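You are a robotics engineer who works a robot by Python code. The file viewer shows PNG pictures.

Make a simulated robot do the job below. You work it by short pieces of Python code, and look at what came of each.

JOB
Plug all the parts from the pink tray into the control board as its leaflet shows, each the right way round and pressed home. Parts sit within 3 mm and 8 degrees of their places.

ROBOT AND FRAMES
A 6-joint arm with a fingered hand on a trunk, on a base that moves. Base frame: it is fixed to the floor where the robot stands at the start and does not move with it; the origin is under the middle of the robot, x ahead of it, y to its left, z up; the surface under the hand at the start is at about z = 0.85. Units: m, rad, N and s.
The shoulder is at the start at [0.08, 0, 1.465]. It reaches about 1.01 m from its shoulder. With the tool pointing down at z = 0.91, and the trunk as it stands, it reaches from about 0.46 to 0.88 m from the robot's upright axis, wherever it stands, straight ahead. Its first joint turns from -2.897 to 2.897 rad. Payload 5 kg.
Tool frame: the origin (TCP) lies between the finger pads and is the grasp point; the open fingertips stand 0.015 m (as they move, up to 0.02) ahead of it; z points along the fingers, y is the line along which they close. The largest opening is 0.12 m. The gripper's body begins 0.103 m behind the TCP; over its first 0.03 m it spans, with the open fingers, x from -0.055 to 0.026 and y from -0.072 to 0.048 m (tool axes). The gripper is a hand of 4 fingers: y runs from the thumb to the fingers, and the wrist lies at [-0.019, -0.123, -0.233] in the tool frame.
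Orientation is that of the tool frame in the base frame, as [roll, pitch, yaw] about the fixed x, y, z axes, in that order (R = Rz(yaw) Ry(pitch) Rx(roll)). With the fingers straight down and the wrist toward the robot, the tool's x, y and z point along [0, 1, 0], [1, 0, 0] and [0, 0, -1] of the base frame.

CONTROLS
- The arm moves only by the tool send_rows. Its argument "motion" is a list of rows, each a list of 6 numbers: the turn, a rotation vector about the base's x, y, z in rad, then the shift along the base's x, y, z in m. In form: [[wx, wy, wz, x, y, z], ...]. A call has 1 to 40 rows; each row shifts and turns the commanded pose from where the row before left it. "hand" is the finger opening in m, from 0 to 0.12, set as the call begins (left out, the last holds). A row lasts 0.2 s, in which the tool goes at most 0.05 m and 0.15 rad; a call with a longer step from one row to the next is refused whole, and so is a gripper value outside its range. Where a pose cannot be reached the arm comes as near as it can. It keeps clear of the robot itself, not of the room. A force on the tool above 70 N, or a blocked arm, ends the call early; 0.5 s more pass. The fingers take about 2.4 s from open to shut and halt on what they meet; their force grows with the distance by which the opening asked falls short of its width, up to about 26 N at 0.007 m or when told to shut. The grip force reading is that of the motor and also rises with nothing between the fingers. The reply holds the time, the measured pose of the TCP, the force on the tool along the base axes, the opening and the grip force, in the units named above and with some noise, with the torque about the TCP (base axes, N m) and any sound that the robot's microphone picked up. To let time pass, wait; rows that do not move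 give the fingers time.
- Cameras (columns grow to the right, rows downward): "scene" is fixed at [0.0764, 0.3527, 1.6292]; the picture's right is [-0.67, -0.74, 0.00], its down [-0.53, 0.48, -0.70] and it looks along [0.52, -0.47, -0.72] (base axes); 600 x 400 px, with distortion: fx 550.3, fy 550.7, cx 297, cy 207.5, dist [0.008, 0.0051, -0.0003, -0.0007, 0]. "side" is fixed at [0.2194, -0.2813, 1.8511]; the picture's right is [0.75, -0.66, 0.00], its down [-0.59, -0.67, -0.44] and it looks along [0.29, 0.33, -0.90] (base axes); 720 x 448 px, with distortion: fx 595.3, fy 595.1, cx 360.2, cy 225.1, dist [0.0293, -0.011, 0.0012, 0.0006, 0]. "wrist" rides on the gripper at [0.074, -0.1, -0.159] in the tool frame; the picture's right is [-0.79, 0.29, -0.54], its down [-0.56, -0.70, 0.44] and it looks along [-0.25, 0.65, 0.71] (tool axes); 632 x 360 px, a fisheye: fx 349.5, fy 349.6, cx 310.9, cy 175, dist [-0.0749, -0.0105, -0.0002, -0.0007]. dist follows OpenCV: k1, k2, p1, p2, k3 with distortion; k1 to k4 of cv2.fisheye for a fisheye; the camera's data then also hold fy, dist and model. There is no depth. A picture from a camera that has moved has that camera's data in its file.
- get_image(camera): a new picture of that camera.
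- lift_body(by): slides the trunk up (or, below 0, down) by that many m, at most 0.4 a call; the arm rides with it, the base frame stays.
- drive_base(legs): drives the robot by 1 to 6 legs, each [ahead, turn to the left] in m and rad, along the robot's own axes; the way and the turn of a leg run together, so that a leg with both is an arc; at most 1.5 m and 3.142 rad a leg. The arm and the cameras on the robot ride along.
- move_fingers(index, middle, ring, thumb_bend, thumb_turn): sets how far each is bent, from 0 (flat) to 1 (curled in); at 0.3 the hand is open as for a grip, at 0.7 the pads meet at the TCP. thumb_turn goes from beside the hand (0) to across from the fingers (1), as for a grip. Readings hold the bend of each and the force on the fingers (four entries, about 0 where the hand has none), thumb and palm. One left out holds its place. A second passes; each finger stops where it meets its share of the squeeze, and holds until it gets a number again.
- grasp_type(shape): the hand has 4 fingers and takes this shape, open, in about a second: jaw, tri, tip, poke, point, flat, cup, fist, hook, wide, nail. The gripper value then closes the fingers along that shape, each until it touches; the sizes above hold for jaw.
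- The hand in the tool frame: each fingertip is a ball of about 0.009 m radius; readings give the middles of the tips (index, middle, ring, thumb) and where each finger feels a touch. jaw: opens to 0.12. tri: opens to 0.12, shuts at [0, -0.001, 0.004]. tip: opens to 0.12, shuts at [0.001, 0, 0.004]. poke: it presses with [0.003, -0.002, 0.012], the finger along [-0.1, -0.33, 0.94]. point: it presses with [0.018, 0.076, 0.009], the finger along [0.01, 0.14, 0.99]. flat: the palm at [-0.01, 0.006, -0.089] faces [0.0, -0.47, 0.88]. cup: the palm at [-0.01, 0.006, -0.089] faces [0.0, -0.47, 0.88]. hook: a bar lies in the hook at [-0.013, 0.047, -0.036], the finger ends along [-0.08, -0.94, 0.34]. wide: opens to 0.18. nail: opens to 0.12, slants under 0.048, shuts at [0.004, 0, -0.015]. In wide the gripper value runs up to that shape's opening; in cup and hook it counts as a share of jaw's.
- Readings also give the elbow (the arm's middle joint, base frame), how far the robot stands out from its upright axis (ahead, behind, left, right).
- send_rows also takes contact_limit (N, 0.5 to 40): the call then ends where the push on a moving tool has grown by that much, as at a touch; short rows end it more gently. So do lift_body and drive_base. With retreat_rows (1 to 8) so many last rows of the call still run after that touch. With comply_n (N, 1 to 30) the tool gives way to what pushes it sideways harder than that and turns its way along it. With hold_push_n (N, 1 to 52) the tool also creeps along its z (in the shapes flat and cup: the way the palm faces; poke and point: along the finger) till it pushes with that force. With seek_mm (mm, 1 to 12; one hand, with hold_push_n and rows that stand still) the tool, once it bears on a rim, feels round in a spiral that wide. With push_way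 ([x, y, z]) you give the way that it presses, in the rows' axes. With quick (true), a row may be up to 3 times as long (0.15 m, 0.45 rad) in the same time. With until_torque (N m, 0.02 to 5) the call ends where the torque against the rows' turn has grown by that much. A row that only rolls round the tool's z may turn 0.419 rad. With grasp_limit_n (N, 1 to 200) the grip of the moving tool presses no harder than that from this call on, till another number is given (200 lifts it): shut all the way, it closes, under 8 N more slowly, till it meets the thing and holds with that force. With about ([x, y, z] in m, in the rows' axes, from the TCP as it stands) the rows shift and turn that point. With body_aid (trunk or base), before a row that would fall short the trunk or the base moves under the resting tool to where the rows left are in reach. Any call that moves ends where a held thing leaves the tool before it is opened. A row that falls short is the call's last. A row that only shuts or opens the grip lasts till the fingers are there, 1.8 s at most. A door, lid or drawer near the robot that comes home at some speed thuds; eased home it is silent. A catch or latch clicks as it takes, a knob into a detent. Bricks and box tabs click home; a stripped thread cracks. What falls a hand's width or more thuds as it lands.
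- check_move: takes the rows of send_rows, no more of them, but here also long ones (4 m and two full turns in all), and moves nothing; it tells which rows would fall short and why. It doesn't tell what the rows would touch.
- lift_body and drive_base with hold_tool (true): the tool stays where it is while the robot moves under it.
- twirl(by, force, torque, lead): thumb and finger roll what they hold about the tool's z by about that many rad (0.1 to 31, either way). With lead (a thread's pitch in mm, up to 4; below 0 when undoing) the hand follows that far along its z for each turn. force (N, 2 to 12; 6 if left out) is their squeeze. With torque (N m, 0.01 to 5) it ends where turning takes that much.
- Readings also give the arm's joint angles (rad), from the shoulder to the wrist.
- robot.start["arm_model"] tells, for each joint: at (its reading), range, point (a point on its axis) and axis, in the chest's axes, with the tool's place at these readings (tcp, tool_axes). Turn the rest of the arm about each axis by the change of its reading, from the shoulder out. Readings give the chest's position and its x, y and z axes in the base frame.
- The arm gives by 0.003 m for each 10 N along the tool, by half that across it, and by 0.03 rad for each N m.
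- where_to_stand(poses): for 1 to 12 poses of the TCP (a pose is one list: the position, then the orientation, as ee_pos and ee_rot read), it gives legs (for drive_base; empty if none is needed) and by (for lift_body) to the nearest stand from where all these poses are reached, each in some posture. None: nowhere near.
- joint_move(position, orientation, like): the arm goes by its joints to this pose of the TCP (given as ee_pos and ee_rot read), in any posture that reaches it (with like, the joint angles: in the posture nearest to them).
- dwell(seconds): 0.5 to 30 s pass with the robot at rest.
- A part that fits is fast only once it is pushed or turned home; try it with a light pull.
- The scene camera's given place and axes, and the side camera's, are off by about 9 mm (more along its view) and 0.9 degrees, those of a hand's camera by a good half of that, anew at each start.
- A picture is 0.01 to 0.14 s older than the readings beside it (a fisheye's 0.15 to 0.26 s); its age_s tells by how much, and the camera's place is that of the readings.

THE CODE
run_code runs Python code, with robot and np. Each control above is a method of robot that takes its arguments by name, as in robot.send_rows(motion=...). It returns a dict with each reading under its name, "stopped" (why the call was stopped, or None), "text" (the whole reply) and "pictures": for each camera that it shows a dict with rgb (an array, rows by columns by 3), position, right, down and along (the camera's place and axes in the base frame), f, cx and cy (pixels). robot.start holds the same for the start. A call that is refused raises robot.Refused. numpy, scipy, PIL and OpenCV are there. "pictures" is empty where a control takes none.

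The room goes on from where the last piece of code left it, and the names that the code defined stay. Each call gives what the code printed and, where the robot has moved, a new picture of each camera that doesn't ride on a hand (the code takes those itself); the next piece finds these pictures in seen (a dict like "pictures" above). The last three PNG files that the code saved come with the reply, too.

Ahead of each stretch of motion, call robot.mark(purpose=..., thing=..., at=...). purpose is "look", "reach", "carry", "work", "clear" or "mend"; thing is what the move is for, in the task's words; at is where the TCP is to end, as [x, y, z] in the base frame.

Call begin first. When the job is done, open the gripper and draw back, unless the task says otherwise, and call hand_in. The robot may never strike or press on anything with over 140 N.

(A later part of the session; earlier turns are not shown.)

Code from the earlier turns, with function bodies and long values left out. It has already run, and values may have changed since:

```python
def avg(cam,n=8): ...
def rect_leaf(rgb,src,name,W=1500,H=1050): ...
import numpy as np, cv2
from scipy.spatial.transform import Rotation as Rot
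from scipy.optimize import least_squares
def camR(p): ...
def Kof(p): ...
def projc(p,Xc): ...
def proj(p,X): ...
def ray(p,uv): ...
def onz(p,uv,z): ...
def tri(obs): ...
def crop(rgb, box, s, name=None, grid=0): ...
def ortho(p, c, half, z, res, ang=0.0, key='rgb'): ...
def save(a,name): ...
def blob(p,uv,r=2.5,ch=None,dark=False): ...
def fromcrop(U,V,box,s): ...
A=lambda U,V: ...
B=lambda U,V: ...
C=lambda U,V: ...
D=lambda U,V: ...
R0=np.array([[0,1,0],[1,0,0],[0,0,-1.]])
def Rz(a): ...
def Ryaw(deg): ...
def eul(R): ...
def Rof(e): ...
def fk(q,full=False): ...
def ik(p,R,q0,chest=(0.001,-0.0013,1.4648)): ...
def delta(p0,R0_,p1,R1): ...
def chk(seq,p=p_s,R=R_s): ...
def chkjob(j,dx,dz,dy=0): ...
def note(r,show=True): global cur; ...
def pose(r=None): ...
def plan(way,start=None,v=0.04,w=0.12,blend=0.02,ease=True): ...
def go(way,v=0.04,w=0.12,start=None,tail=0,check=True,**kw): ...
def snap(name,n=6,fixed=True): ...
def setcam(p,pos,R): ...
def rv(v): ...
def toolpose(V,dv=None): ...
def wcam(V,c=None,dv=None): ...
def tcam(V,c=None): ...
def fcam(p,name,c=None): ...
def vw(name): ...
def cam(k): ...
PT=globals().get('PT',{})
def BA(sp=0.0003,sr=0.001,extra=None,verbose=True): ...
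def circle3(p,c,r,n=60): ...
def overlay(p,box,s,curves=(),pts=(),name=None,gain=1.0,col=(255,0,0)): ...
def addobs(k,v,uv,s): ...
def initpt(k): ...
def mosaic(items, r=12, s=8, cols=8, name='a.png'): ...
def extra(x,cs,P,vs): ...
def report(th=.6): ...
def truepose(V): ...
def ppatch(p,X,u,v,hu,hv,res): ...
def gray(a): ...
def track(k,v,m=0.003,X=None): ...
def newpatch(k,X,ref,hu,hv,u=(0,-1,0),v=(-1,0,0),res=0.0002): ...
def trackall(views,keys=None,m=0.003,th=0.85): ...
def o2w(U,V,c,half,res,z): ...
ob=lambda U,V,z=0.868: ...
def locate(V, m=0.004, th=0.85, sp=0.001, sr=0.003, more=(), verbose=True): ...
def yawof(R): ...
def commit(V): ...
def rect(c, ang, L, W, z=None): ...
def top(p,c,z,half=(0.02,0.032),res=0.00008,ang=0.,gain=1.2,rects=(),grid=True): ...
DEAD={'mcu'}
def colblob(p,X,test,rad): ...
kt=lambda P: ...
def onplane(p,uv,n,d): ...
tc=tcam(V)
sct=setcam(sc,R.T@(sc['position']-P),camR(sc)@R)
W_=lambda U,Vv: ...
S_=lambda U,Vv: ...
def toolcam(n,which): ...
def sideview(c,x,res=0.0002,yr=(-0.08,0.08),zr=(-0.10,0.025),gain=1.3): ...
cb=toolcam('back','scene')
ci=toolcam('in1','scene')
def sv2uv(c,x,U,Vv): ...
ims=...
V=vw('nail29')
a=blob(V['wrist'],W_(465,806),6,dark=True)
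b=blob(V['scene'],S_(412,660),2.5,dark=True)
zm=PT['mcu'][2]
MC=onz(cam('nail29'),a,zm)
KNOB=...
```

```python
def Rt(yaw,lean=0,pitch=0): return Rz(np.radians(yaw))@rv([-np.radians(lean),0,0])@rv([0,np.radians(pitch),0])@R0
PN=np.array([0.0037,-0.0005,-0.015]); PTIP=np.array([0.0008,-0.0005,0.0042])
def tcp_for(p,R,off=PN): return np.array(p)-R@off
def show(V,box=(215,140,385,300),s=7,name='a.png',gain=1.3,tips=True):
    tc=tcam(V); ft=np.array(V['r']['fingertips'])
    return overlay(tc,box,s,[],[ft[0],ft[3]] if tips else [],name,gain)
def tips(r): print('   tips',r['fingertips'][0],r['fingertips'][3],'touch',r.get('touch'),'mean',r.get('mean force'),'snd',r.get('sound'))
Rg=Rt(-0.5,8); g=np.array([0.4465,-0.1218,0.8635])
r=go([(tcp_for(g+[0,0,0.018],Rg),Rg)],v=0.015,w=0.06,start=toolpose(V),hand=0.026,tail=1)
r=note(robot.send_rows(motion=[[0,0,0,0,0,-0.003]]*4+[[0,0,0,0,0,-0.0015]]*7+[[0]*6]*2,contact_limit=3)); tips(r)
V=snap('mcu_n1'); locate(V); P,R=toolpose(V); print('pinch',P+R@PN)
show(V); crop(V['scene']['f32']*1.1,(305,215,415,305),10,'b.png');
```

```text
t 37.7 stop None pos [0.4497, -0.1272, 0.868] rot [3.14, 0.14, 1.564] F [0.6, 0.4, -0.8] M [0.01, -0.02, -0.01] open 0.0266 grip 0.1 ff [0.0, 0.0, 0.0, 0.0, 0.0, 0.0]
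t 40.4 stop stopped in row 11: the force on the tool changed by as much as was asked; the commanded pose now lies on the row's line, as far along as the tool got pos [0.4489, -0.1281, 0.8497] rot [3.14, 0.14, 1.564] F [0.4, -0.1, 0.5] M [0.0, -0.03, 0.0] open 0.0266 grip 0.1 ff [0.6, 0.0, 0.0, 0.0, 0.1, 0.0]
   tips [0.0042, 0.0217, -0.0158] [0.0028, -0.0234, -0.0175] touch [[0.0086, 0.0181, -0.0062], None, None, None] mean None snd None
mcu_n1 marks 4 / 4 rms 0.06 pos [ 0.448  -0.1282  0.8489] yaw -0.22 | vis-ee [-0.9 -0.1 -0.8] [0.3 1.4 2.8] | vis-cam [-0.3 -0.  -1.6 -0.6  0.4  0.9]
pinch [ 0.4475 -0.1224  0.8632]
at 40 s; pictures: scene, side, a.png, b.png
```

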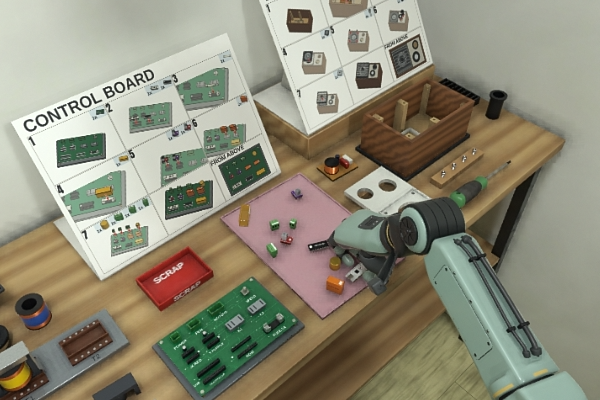

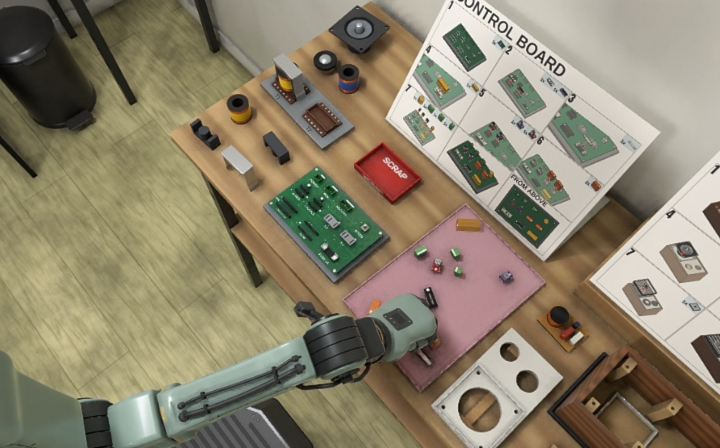

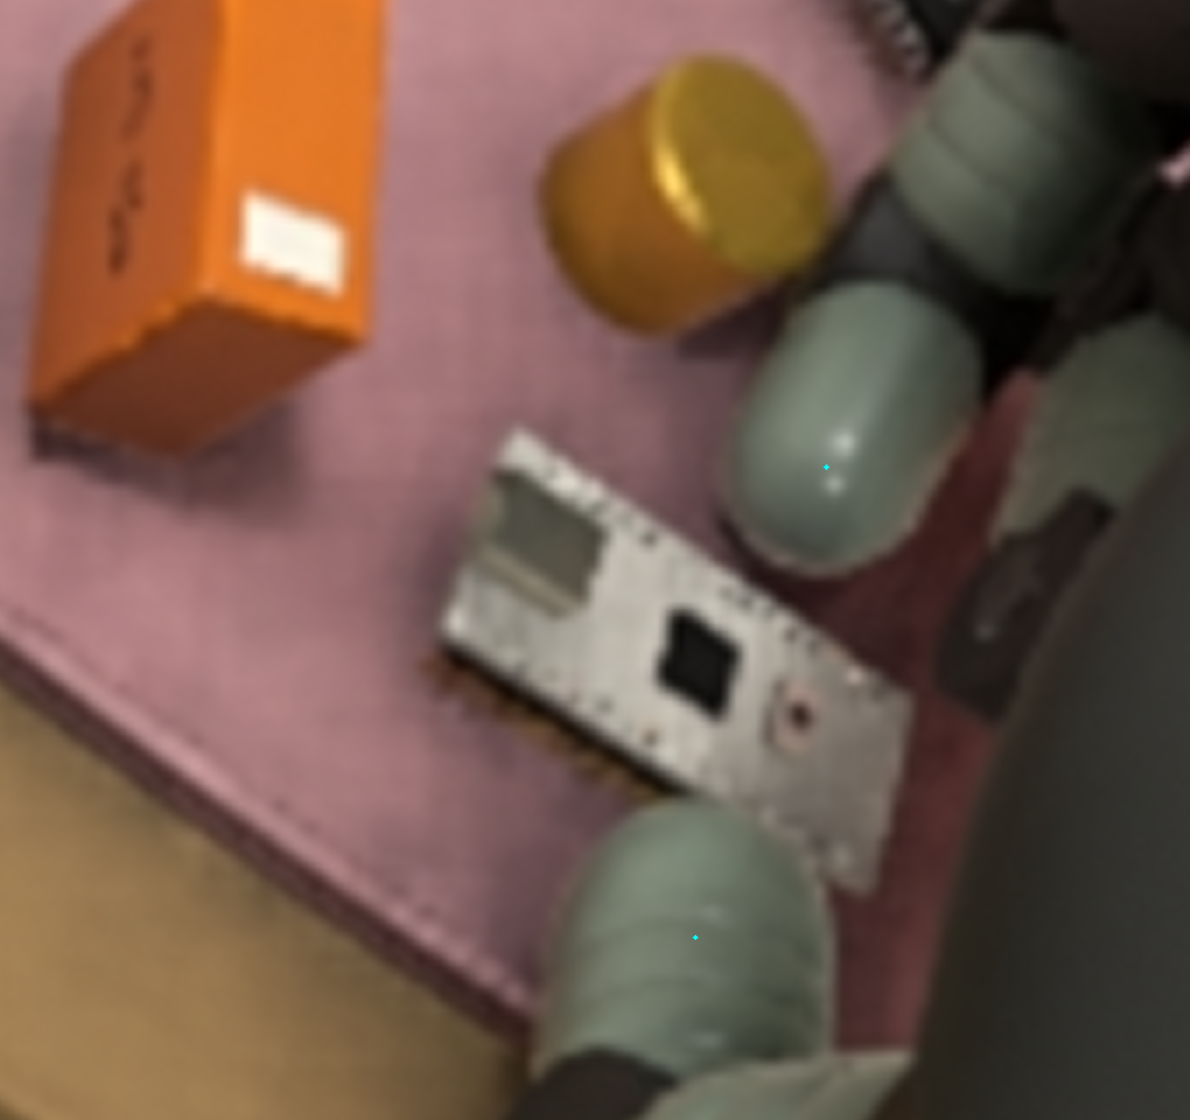

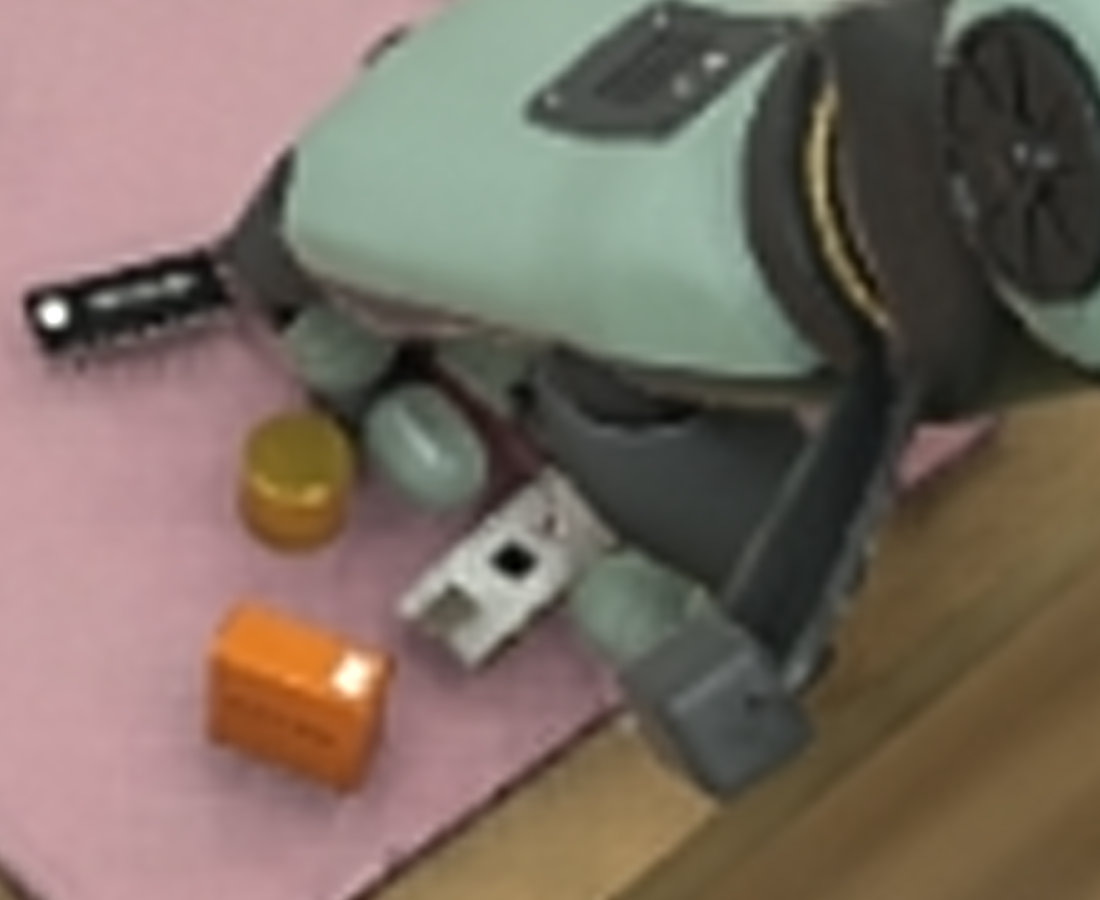

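```python
r=note(robot.send_rows(motion=[[0]*6]*3,hold_push_n=3,push_way=[0,0,-1])); tips(r)
r=note(robot.send_rows(motion=[[0]*6]*3,hand=0.0,grasp_limit_n=5,hold_push_n=3,push_way=[0,0,-1])); tips(r); print(r['text'].split('\n')[-1])
V=snap('mcu_n2'); locate(V); P,R=toolpose(V); print('pinch',P+R@PN)
show(V);
```

```text
t 41.2 stop None pos [0.449, -0.1286, 0.8498] rot [3.139, 0.14, 1.563] F [0.0, -0.3, 4.5] M [0.03, -0.07, -0.02] open 0.0256 grip 0.1 ff [4.2, 0.0, 0.0, 0.0, 0.1, 0.0]
   tips [0.0042, 0.0217, -0.0158] [0.0028, -0.0234, -0.0175] touch [[0.0084, 0.0159, -0.0059], None, None, None] mean [0.21, 0.42, 2.33] snd None
t 42.4 stop None pos [0.45, -0.1284, 0.8495] rot [-3.141, 0.138, 1.563] F [0.9, -0.5, 1.9] M [0.02, -0.05, -0.05] open 0.0154 grip 4.5 ff [3.7, 0.0, 0.1, 0.0, 1.5, 0.1]
   tips [0.0045, 0.0157, -0.0141] [0.003, -0.0191, -0.0171] touch [[0.0071, 0.0087, -0.0108], None, None, [0.0037, -0.0101, -0.0151]] mean [1.16, -0.3, 2.76] snd None
chest axes: [[1.0, 0.0001, 0.0], [-0.0001, 1.0, 0.0001], [0.0, -0.0001, 1.0]]
mcu_n2 marks 5 / 5 rms 0.22 pos [ 0.4488 -0.1275  0.8487] yaw -0.12 | vis-ee [-1.2  0.9 -0.8] [ 0.6 -0.8  5.7] | vis-cam [ 3.4  1.   3.7  0.7  0.9 -1.2]
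pinch [ 0.4483 -0.1218  0.863 ]
at 42 s; pictures: scene, side, a.png
```

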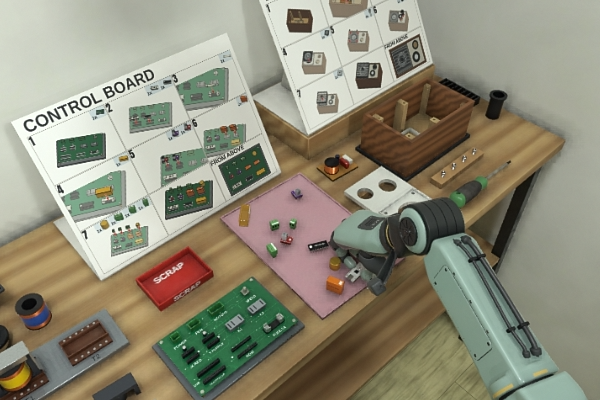

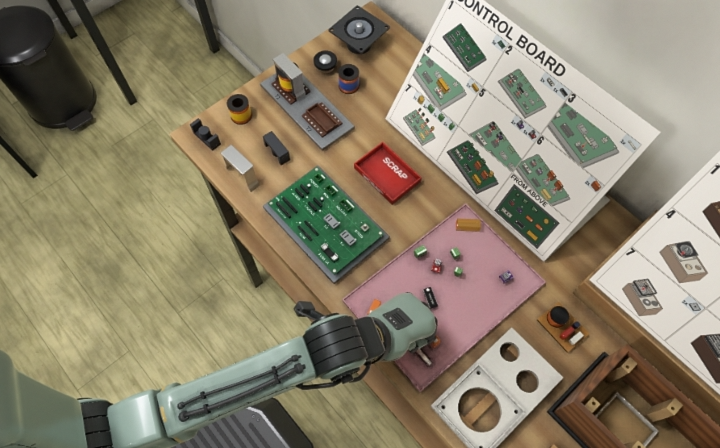

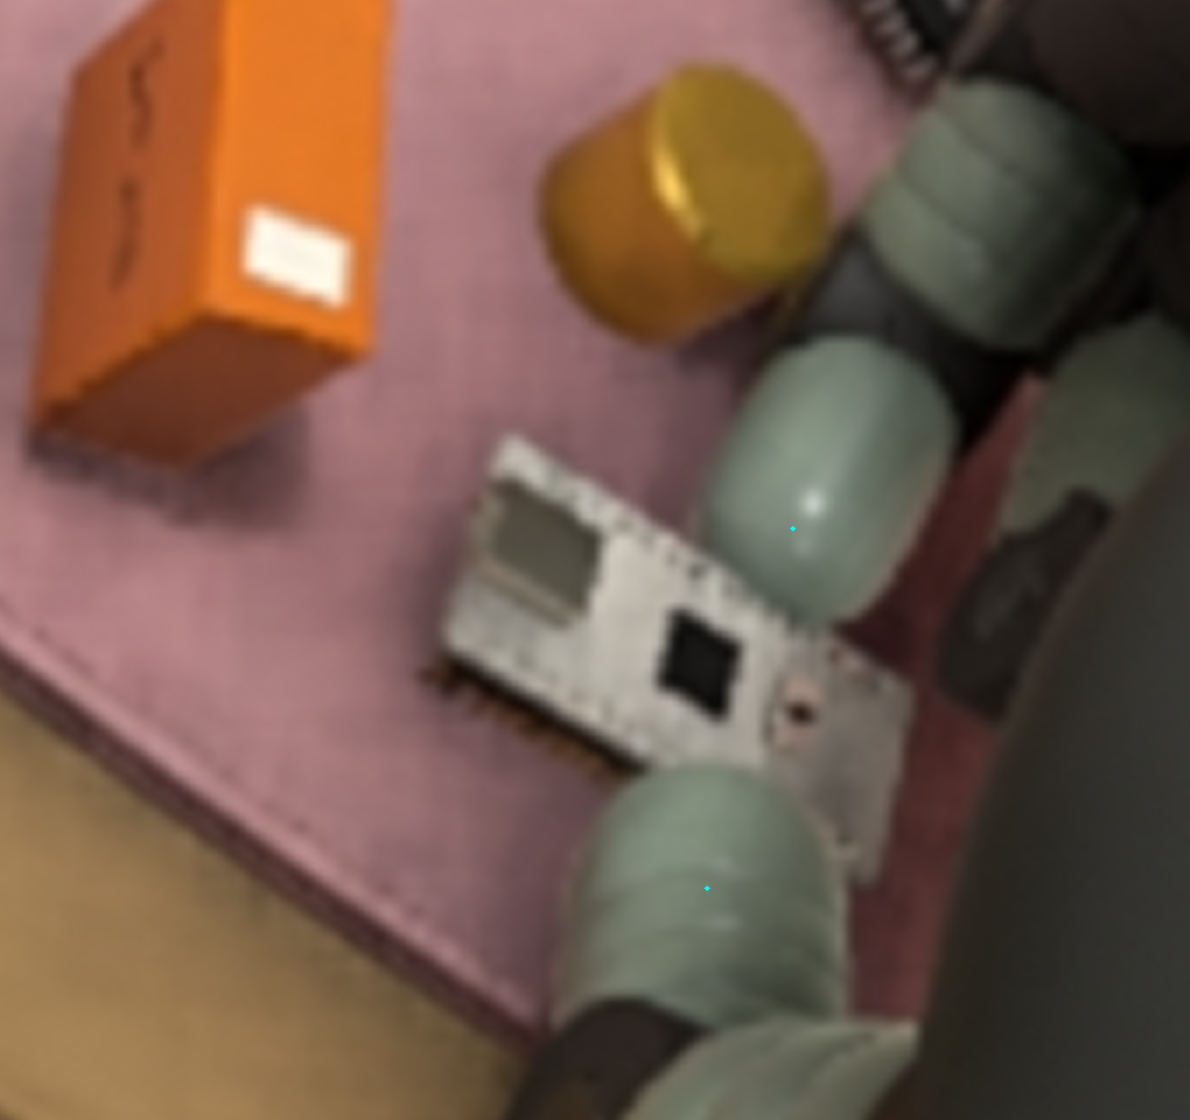

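```python
robot.mark(purpose='carry',thing='controller module',at=[0.457,0.183,0.875])
r=note(robot.send_rows(motion=[[0,0,0,0,0,0.001],[0,0,0,0,0,0.002],[0,0,0,0,0,0.003]]+[[0]*6]*4)); tips(r)
V=snap('mcu_n3'); locate(V); P,R=toolpose(V); print('pinch',P+R@PN)
show(V);
```

```text
t 44.0 stop None pos [0.4495, -0.1282, 0.8525] rot [-3.141, 0.138, 1.563] F [-0.5, 0.1, 0.2] M [-0.03, 0.02, -0.01] open 0.0126 grip 5.3 ff [3.9, 0.0, 0.0, 0.1, 3.5, 0.0]
   tips [0.0045, 0.0157, -0.0141] [0.0038, -0.0182, -0.017] touch [[0.004, 0.0082, -0.0139], None, None, [0.0036, -0.0095, -0.0137]] mean [0.21, -0.12, 0.08] snd None
mcu_n3 marks 5 / 5 rms 0.11 pos [ 0.4474 -0.128   0.853 ] yaw -0.19 | vis-ee [-2.1  0.2  0.5] [-0.5 -0.2  4.6] | vis-cam [ 2.9  1.3  0.9 -0.3 -0.1 -1.5]
pinch [ 0.4469 -0.1223  0.8674]
at 44 s; pictures: scene, side, a.png
```

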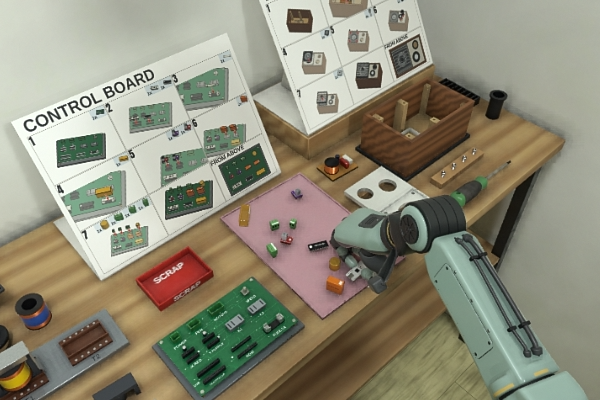

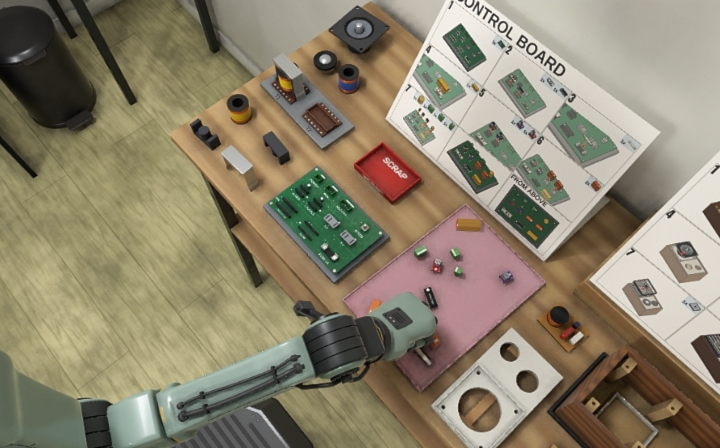

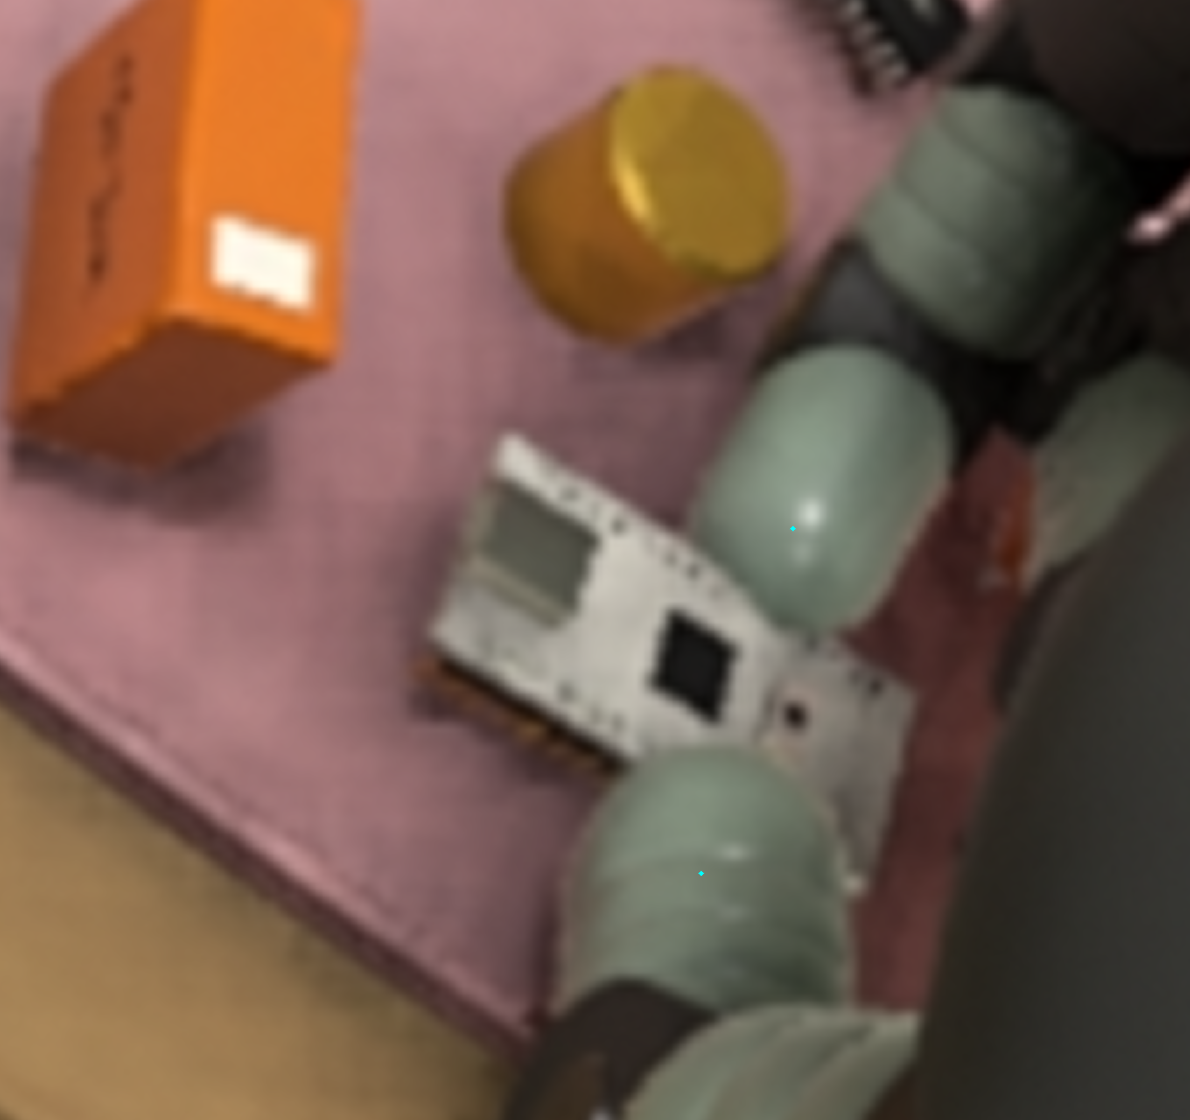

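```python
r=note(robot.dwell(seconds=2)); tips(r)
V2=snap('mcu_n4'); 
a=blob(V['wrist'],np.array((692,667))/7+(215,140),8,dark=True); b=blob(V2['wrist'],a,8,dark=True); print(a,b-a)
V=V2; locate(V); show(V);
```

```text
t 46.0 stop None pos [0.4495, -0.1282, 0.8524] rot [-3.141, 0.138, 1.563] F [-0.3, 0.1, -0.2] M [0.0, 0.02, -0.01] open 0.0126 grip 5.1 ff [3.7, 0.0, 0.0, 0.0, 3.5, 0.0]
   tips [0.0045, 0.0157, -0.0141] [0.0038, -0.0182, -0.017] touch [[0.0043, 0.008, -0.0145], None, None, [0.0044, -0.0099, -0.0143]] mean [0.05, 0.11, -0.19] snd None
[314.0941 235.1698] [-0.0011 -0.0072]
mcu_n4 marks 5 / 5 rms 0.13 pos [ 0.4474 -0.128   0.853 ] yaw -0.19 | vis-ee [-2.1  0.2  0.6] [-0.5 -0.1  4.6] | vis-cam [ 2.8  1.4  0.9 -0.2 -0.1 -1.5]
at 46 s; pictures: scene, side, a.png
```

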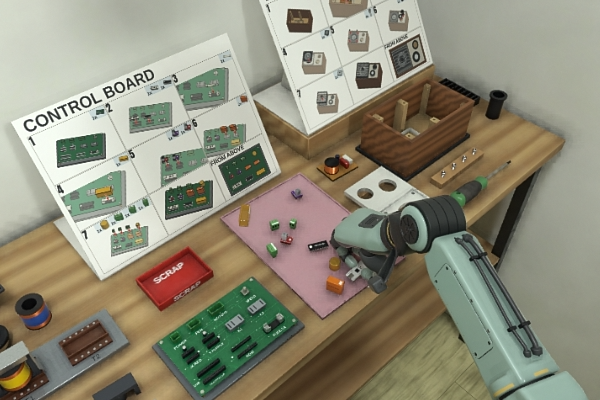

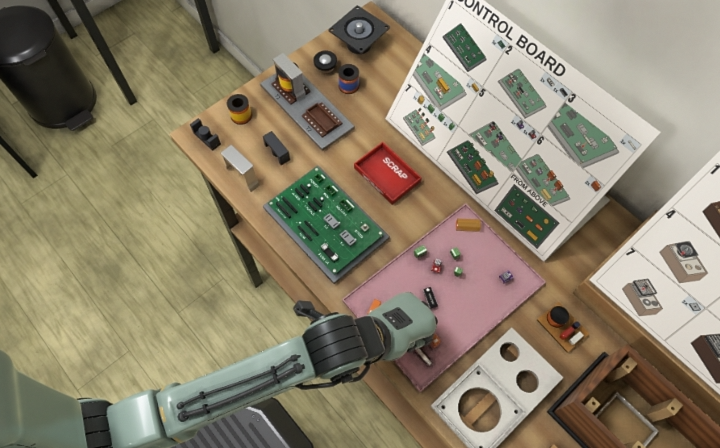

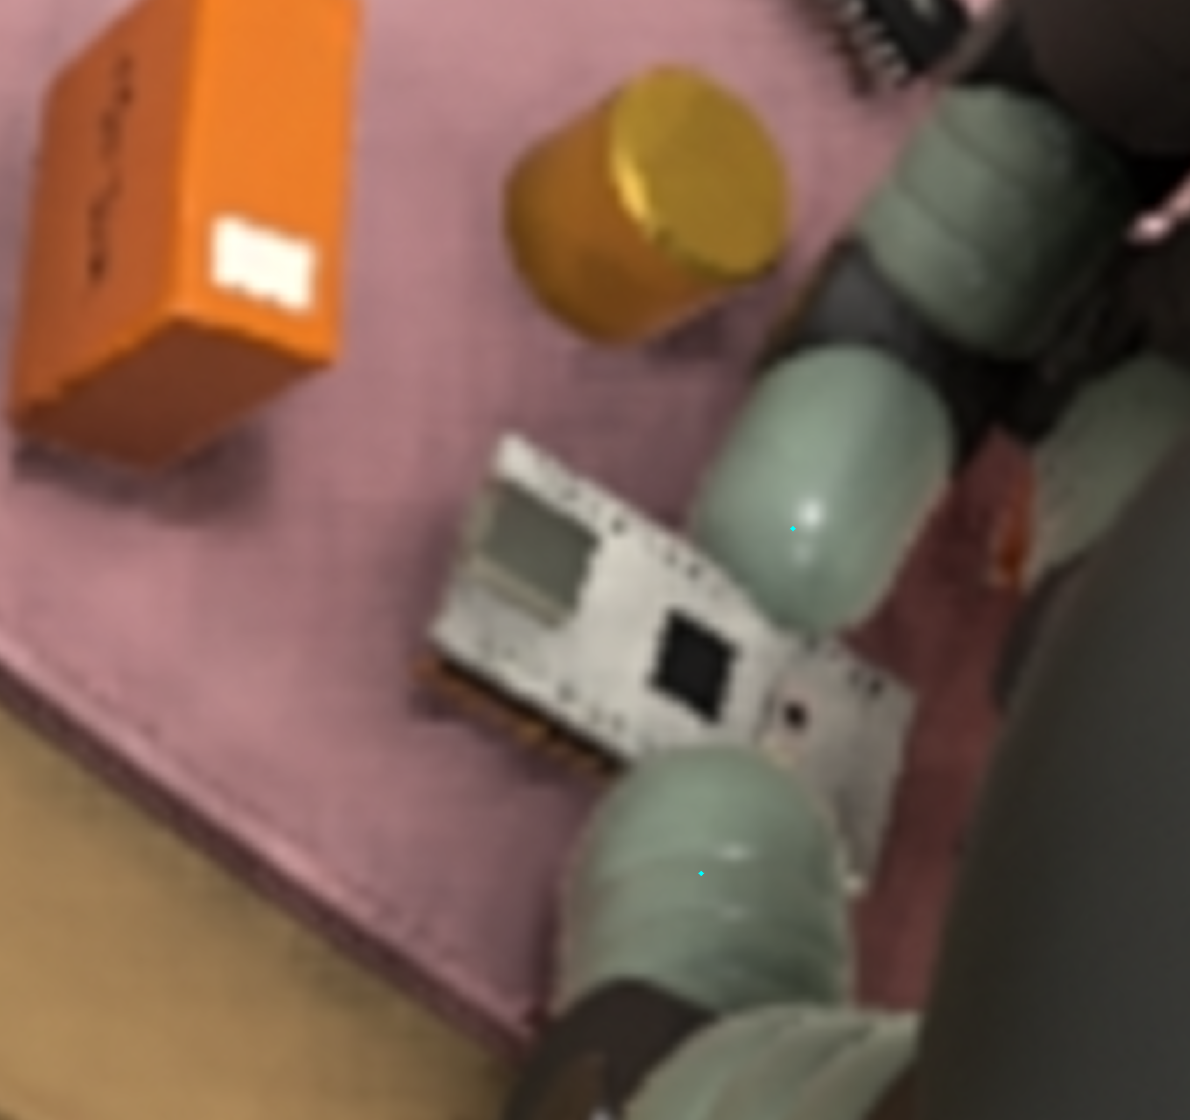

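```python
DEAD|={'rel2'}
P,R=toolpose(V); p0=P+R@PN
Rc=Rt(-3.8,8)
r=go([(tcp_for(p0+[0,0,0.03],R),R),(tcp_for(p0+[0.002,0.012,0.05],R),R),(tcp_for([0.456,0.10,0.918],Rc),Rc)],v=0.028,start=(P,R),tail=3); tips(r)
V=snap('b1',8); locate(V)
crop(V['wrist']['f32']*1.2,(0,0,632,360),2.4,'a.png');
```

```text
t 48.9 stop None pos [0.4579, 0.0945, 0.9049] rot [3.14, 0.14, 1.503] F [0.7, -0.4, 0.0] M [-0.01, -0.02, 0.0] open 0.0106 grip 3.6 ff [2.4, 0.0, 0.0, 0.1, 2.3, 0.0]
   tips [0.0048, 0.0139, -0.0141] [0.0036, -0.0176, -0.0156] touch [[0.0006, 0.0075, -0.0066], None, None, [-0.0016, -0.0109, -0.0053]] mean [-0.04, 0.22, 0.03] snd None
b1 marks 9 / 9 rms 0.15 pos [0.456  0.0953 0.9038] yaw -3.89 | vis-ee [-1.9  0.8 -1.1] [ 1.3  1.2 -0.3] | vis-cam [ 0.3 -0.3 -1.1 -0.4 -1.   1. ]
at 49 s; pictures: scene, side, a.png
```

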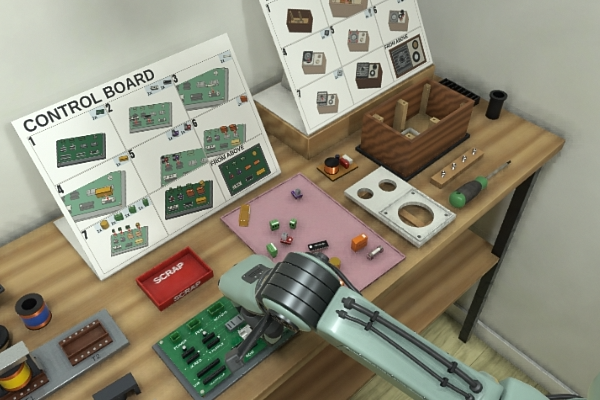

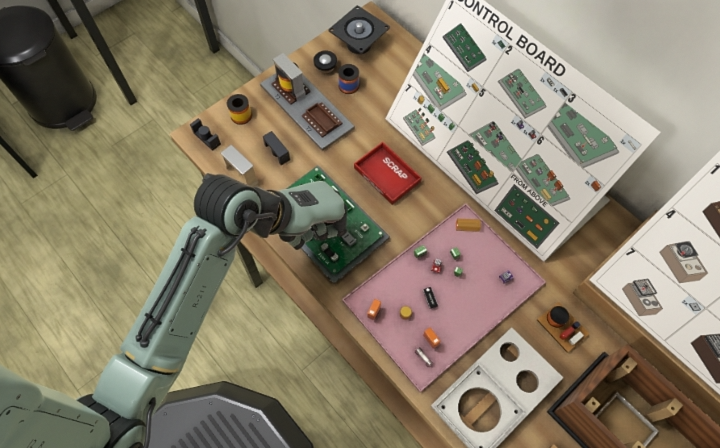

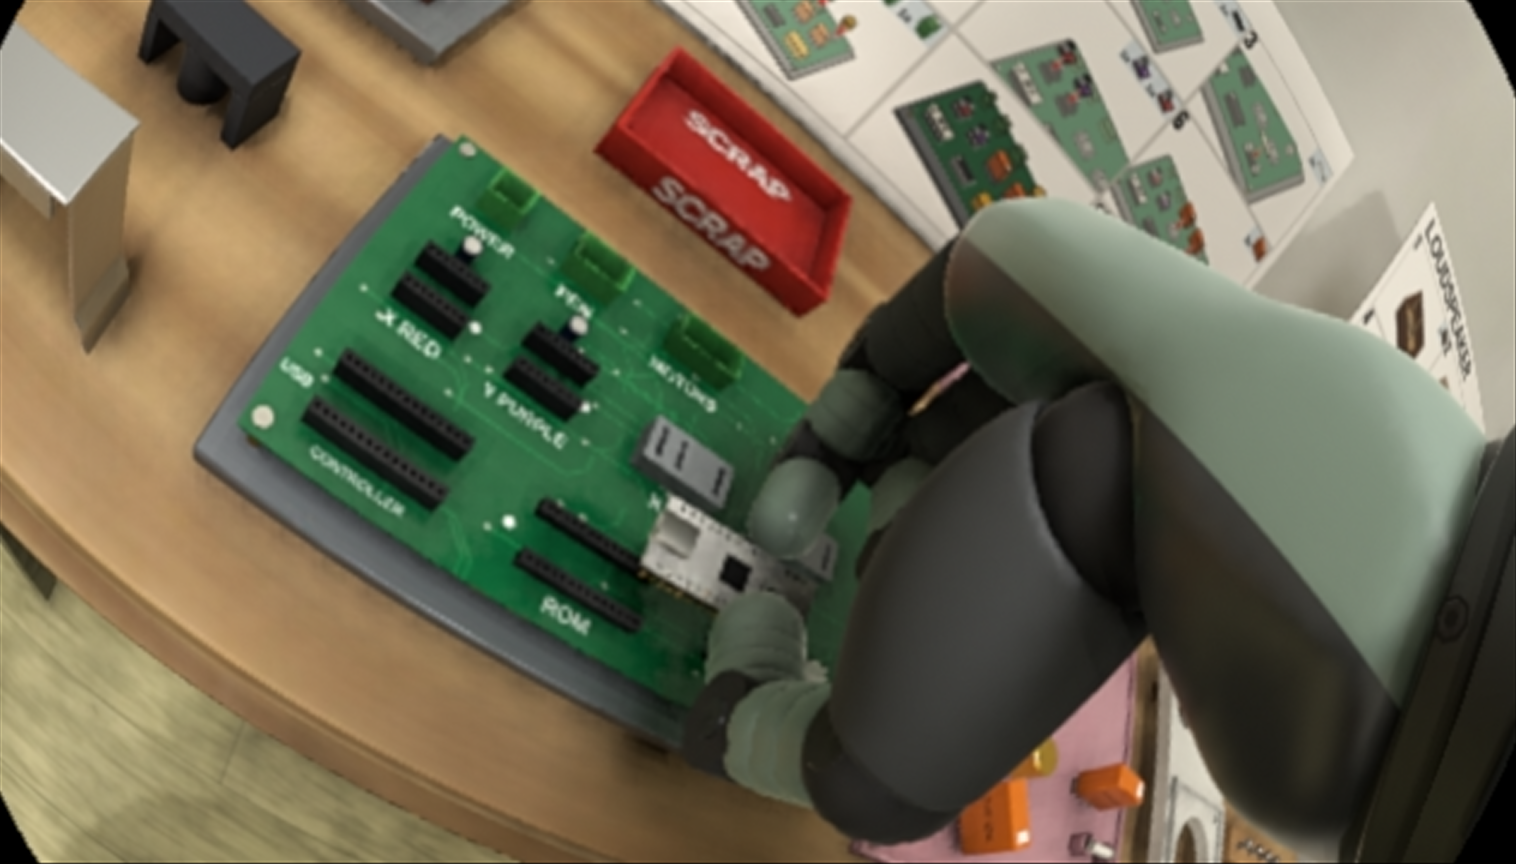

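```python
show(V,box=(245,180,365,280),s=11,gain=1.4); crop(V['scene']['f32']*1.2,(195,300,285,385),12,'b.png');
save(ortho(cam('b1'),(0.497,0.15),(0.07,0.085),0.8712,0.00013,key='f32')*1.4,'c.png')
```

```text
at 49 s; pictures: a.png, b.png, c.png
```

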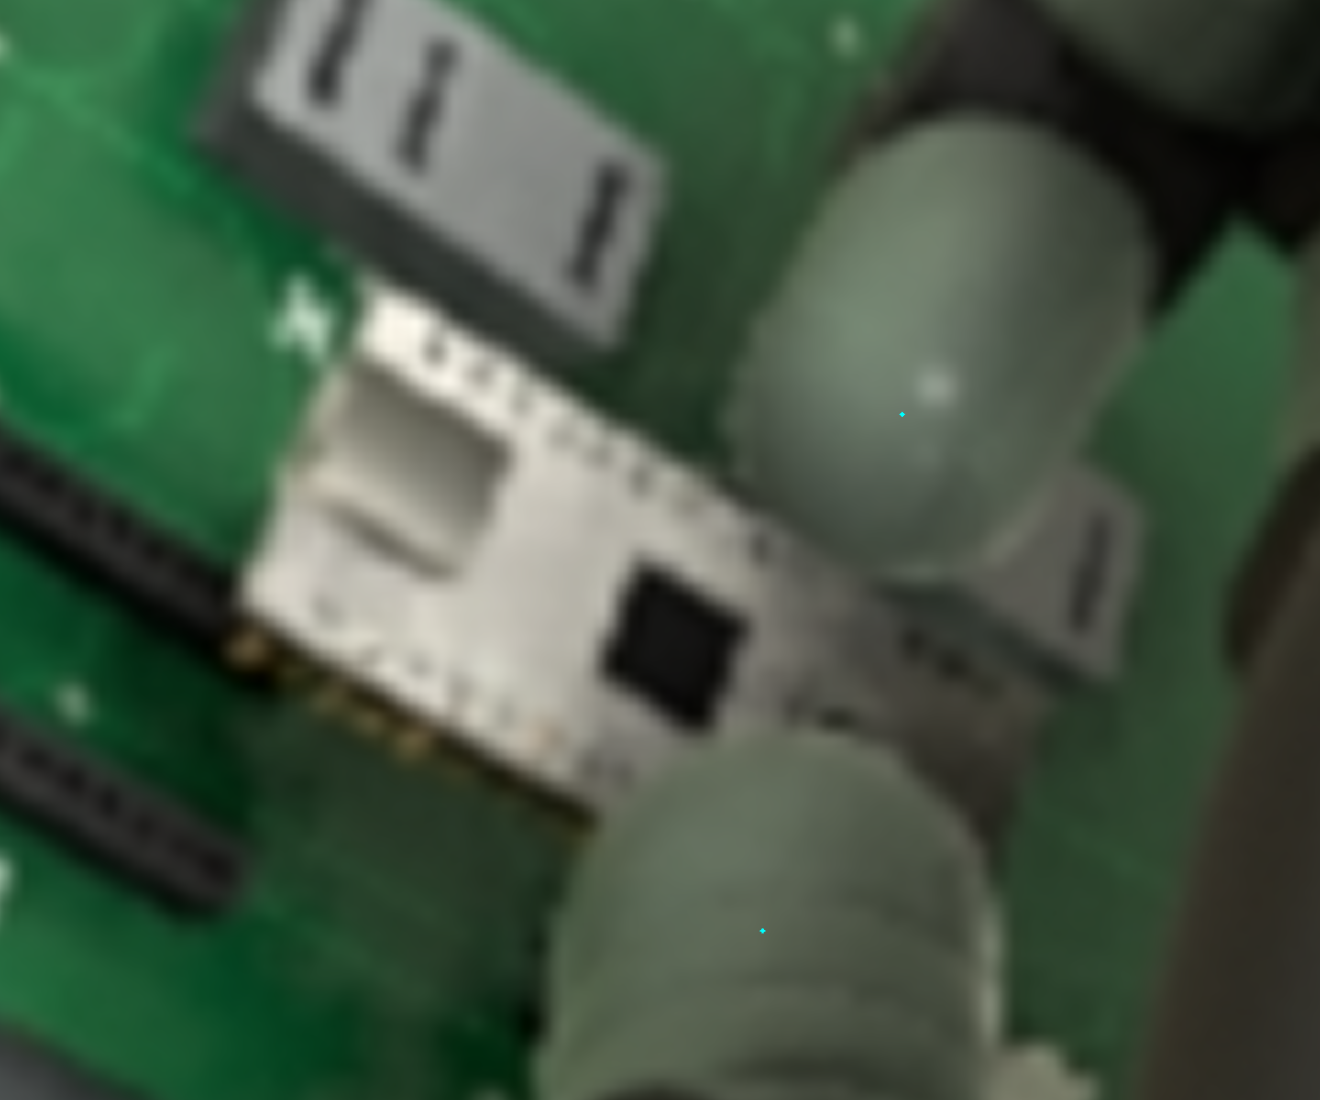

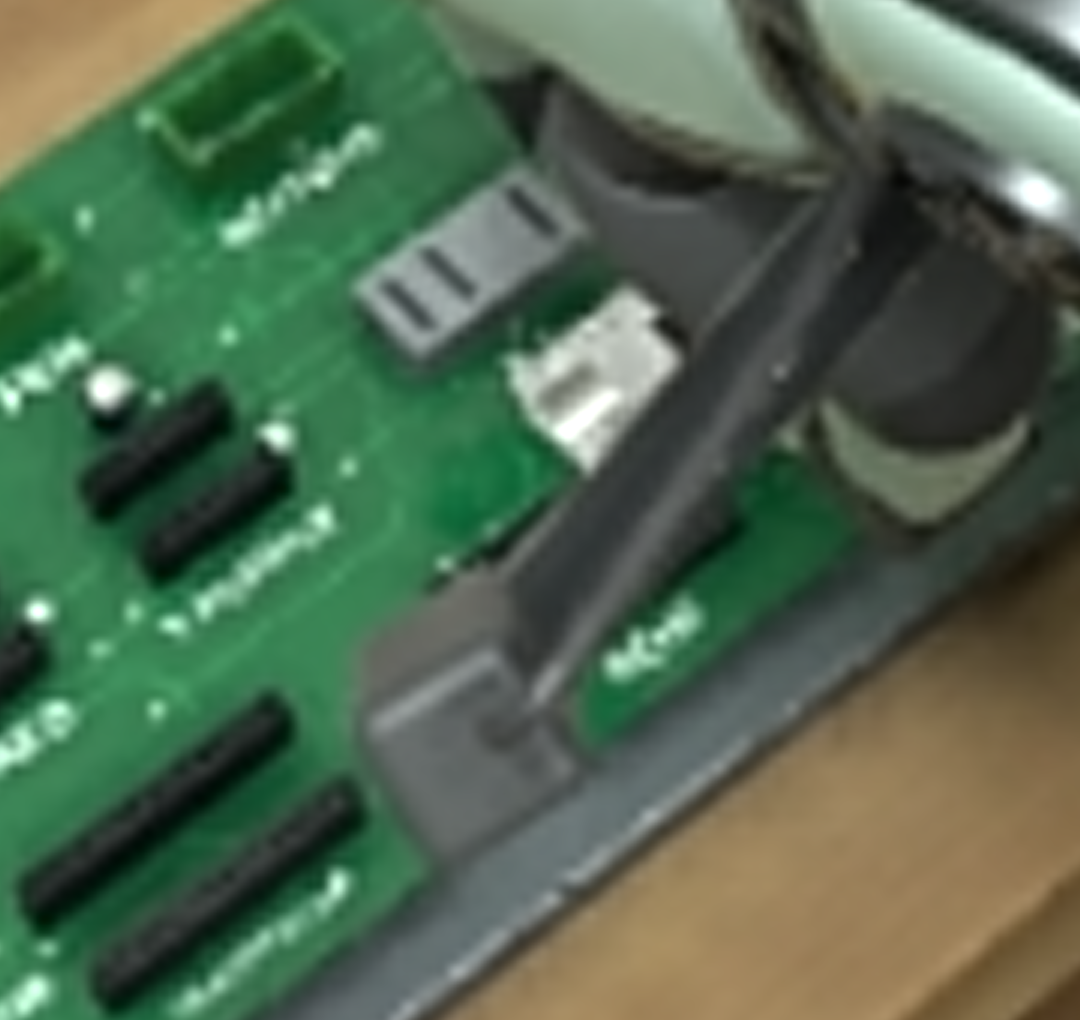

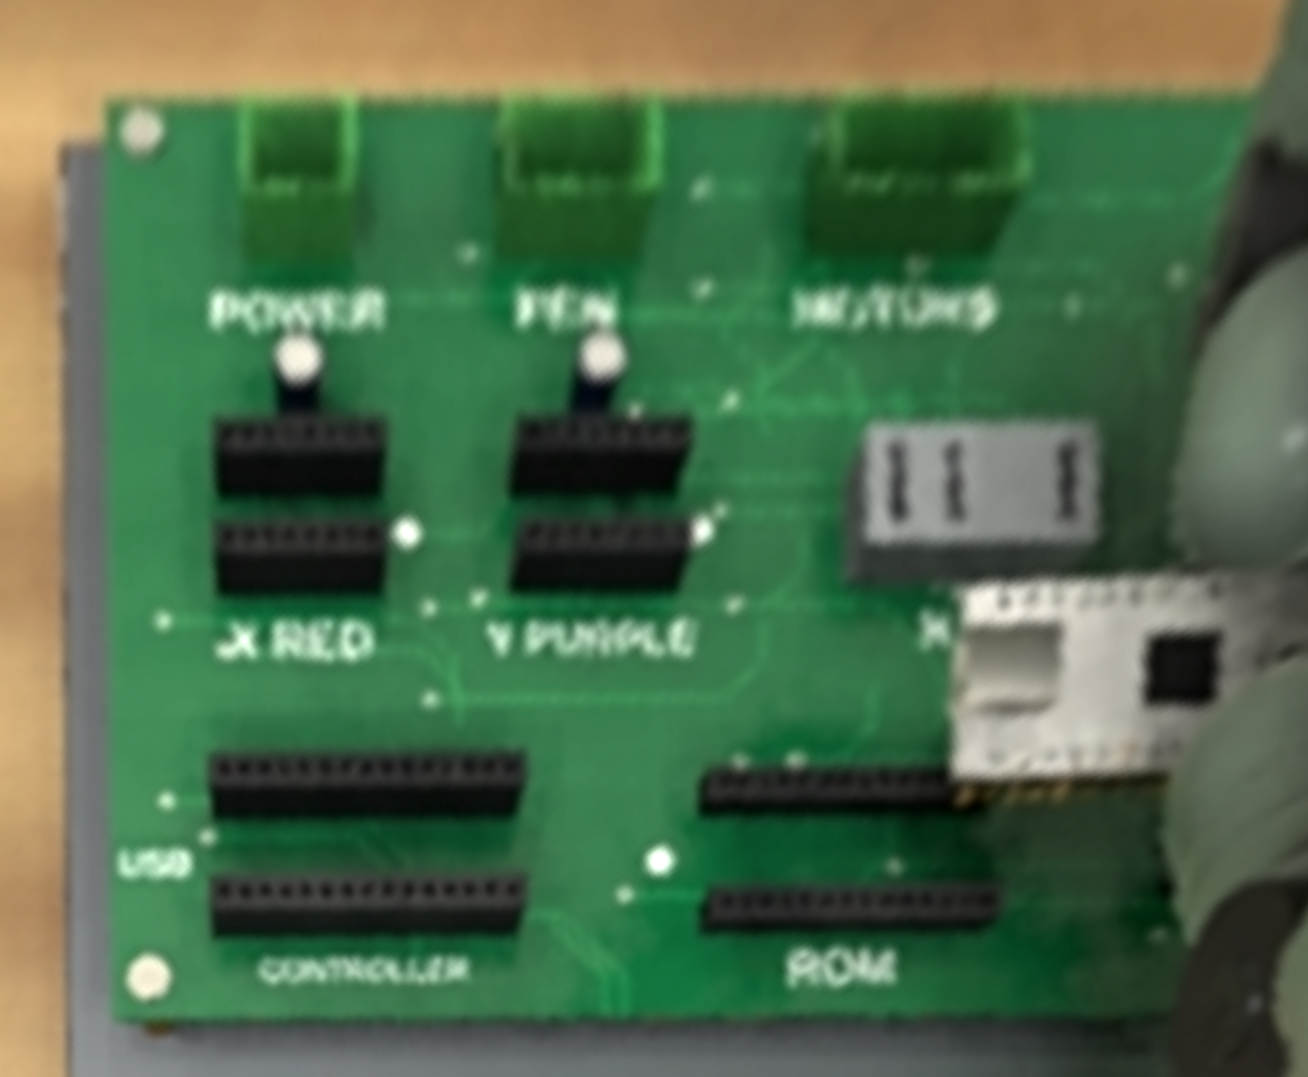

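```python
lib7=r'''
from scipy.ndimage import map_coordinates
def seg_rect(L,W,z,cx=0,cy=0):
    # part frame: x ahead (across), y left (along), z up
    K=[np.array([cx+sx*W/2,cy+sy*L/2,z]) for sx,sy in[(1,1),(1,-1),(-1,-1),(-1,1)]]
    return [(K[i],K[(i+1)%4]) for i in range(4)]   # far, right, near, left
def sub(s,a,b): return (s[0]+(s[1]-s[0])*a,s[0]+(s[1]-s[0])*b)
def edgefit(items,T0,prior=None,search=2.5,iters=4,step=0.0008,free=(0,1,2,3,4,5),verbose=True):
    # items: list of (cam, segs, weight); segs (A,B[,polarity]); T0=(t,R) part->cam's frame
    t,R=np.array(T0[0],float),T0[1].copy(); free=list(free)
    for it in range(iters):
        M=[]
        for p,segs,wt in items:
            im=p['f32']
            for sg in segs:
                A_,B_=sg[:2]; n=max(2,int(np.linalg.norm(B_-A_)/step)); Xm=np.linspace(A_,B_,n+2)[1:-1]
                U=proj(p,Xm@R.T+t); U2=proj(p,(Xm+(B_-A_)*1e-3)@R.T+t); T=U2-U; T/=np.linalg.norm(T,axis=1,keepdims=True); N=np.c_[-T[:,1],T[:,0]]
                sr=search if it<2 else min(search,1.5); s=np.arange(-sr-.5,sr+.51,.125)
                for X_,u,nn,tt in zip(Xm,U,N,T):
                    q=u+s[:,None]*nn; pr=np.mean([np.stack([map_coordinates(im[...,c],[q[:,1]+k*tt[1],q[:,0]+k*tt[0]],order=1) for c in range(3)],1) for k in(-.7,0,.7)],0)
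                    d=pr[8:]-pr[:-8]; g=np.linalg.norm(d,axis=1)
                    if len(sg)>2: g=np.clip(d@np.array(sg[2],float),0,None) 
                    j=g.argmax()
                    if j==0 or j==len(g)-1 or g[j]<6: continue
                    lo=j;hi=j
                    while lo>0 and g[lo-1]>.6*g[j]: lo-=1
                    while hi<len(g)-1 and g[hi+1]>.6*g[j]: hi+=1
                    ww=g[lo:hi+1]-.6*g[j]; so=(ww*s[4:-4][lo:hi+1]).sum()/ww.sum()
                    M.append((p,X_,u+so*nn,nn,wt))
        groups={}
        for m in M: groups.setdefault(id(m[0]),[]).append(m)
        G=[(g[0][0],np.array([m[1] for m in g]),np.array([m[2] for m in g]),np.array([m[3] for m in g]),g[0][4]) for g in groups.values()]
        def mk(x):
            y=np.zeros(6); y[free]=x; return t+y[3:],rv(y[:3])@R
        def res(x,pri=True):
            tt,RR=mk(x); e=np.concatenate([((proj(p,X_@RR.T+tt)-U)*N).sum(1)*wt/.35 for p,X_,U,N,wt in G]); e=e/(1+(e/1.5)**2)**.25
            return np.r_[e,prior(tt,RR)] if prior and pri else e
        s_=least_squares(res,np.zeros(len(free)),x_scale=1e-3); rms=np.sqrt((res(s_.x,False)**2).mean())*.35; t,R=mk(s_.x)
    sd=np.sqrt(np.diag(np.linalg.pinv(s_.jac.T@s_.jac)))
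    if verbose: print('edges',len(M),'rms %.2f'%rms,'sd(mrad,mm)',np.round(sd*1000,1))
    return t,R
def curves(segs,T): return [np.linspace(s[0],s[1],8)@T[1].T+T[0] for s in segs]
def ang3(R): return np.round(np.degrees(Rot.from_matrix(R).as_euler('xyz')),1)
def toworld(V,T): P,R=toolpose(V); return P+R@T[0],R@T[1]
def totool(V,T): P,R=toolpose(V); return R.T@(T[0]-P),R.T@T[1]
'''
open('lib7.py','w').write(lib7); exec(lib7)
pcb=seg_rect(.0435,.0183,0); chip=seg_rect(.007,.007,.001)
c1=cam('mcu_n1')
segs=[pcb[0],sub(pcb[1],0,.9),sub(pcb[2],.5,1),sub(pcb[3],0,.25),sub(pcb[3],.85,1)]+chip
T=edgefit([(c1,segs,1)],(np.array([0.446,-0.1166,0.863]),Rz(np.radians(3.7)))); print('lying: ',T[0],ang3(T[1]))
Tf=edgefit([(c1,segs,1)],(np.array([0.446,-0.1166,0.863]),Rz(np.radians(3.7))),free=(2,3,4)); print('lying flat: ',Tf[0],ang3(Tf[1]))
a=overlay(c1,(260,185,360,280),8,curves(pcb+chip,Tf),gain=1.3)
tc=tcam(V); P,R=toolpose(V)
T0=(np.array([0.006,-0.002,-0.006]),R.T@Rz(0))
u=np.array([(370,283),(243,600),(1062,690),(675,645)])/11+(245,180); Xm=np.array([pcb[0][0],pcb[3][0],pcb[0][1],[0,0,.001]])
s=least_squares(lambda x:np.r_[(proj(tc,Xm@(rv(x[:3])@T0[1]).T+T0[0]+x[3:])-u).ravel(),(T0[0][1]+x[4]+.0017)/.002],np.zeros(6)); T0=(T0[0]+s.x[3:],rv(s.x[:3])@T0[1]); print(T0[0],ang3(R@T0[1]),s.fun)
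segs=[sub(pcb[0],0,.5),sub(pcb[0],.8,1),sub(pcb[1],0,.4),sub(pcb[2],.52,1),sub(pcb[3],0,.25),sub(pcb[3],.85,1)]+chip
Th=edgefit([(tc,segs,1)],T0); Tw=toworld(V,Th); print('in tool',Th[0],'world',Tw[0],ang3(Tw[1]))
b=overlay(tc,(255,185,355,280),8,curves(pcb+chip,Th),gain=1.3); save(np.hstack([a,b]),'a.png')
overlay(cam('b1.scene'),(225,310,265,350),20,curves(pcb+chip,Tw),name='b.png');
```

```text
edges 141 rms 0.30 sd(mrad,mm) [7.2 9.9 5.1 0.6 0.5 0.8]
lying:  [ 0.4464 -0.1172  0.8624] [-0.7 -2.5  3.8]
edges 141 rms 0.36 sd(mrad,mm) [2.5 0.  0. ]
lying flat:  [ 0.446 -0.117  0.863] [0.  0.  4.6]
[ 0.0098 -0.0019 -0.008 ] [-8.3 -5.6 -0.6] [ 0.2211  0.3121 -0.4826 -0.1757 -0.3076 -0.1434  0.575  -0.0218 -0.1156]
edges 106 rms 0.24 sd(mrad,mm) [14.3  8.   5.3  0.3  0.5  0.7]
in tool [ 0.0097 -0.0016 -0.007 ] world [0.4551 0.106  0.9093] [ -6.2 -11.1  -0.1]
at 49 s; pictures: a.png, b.png
```

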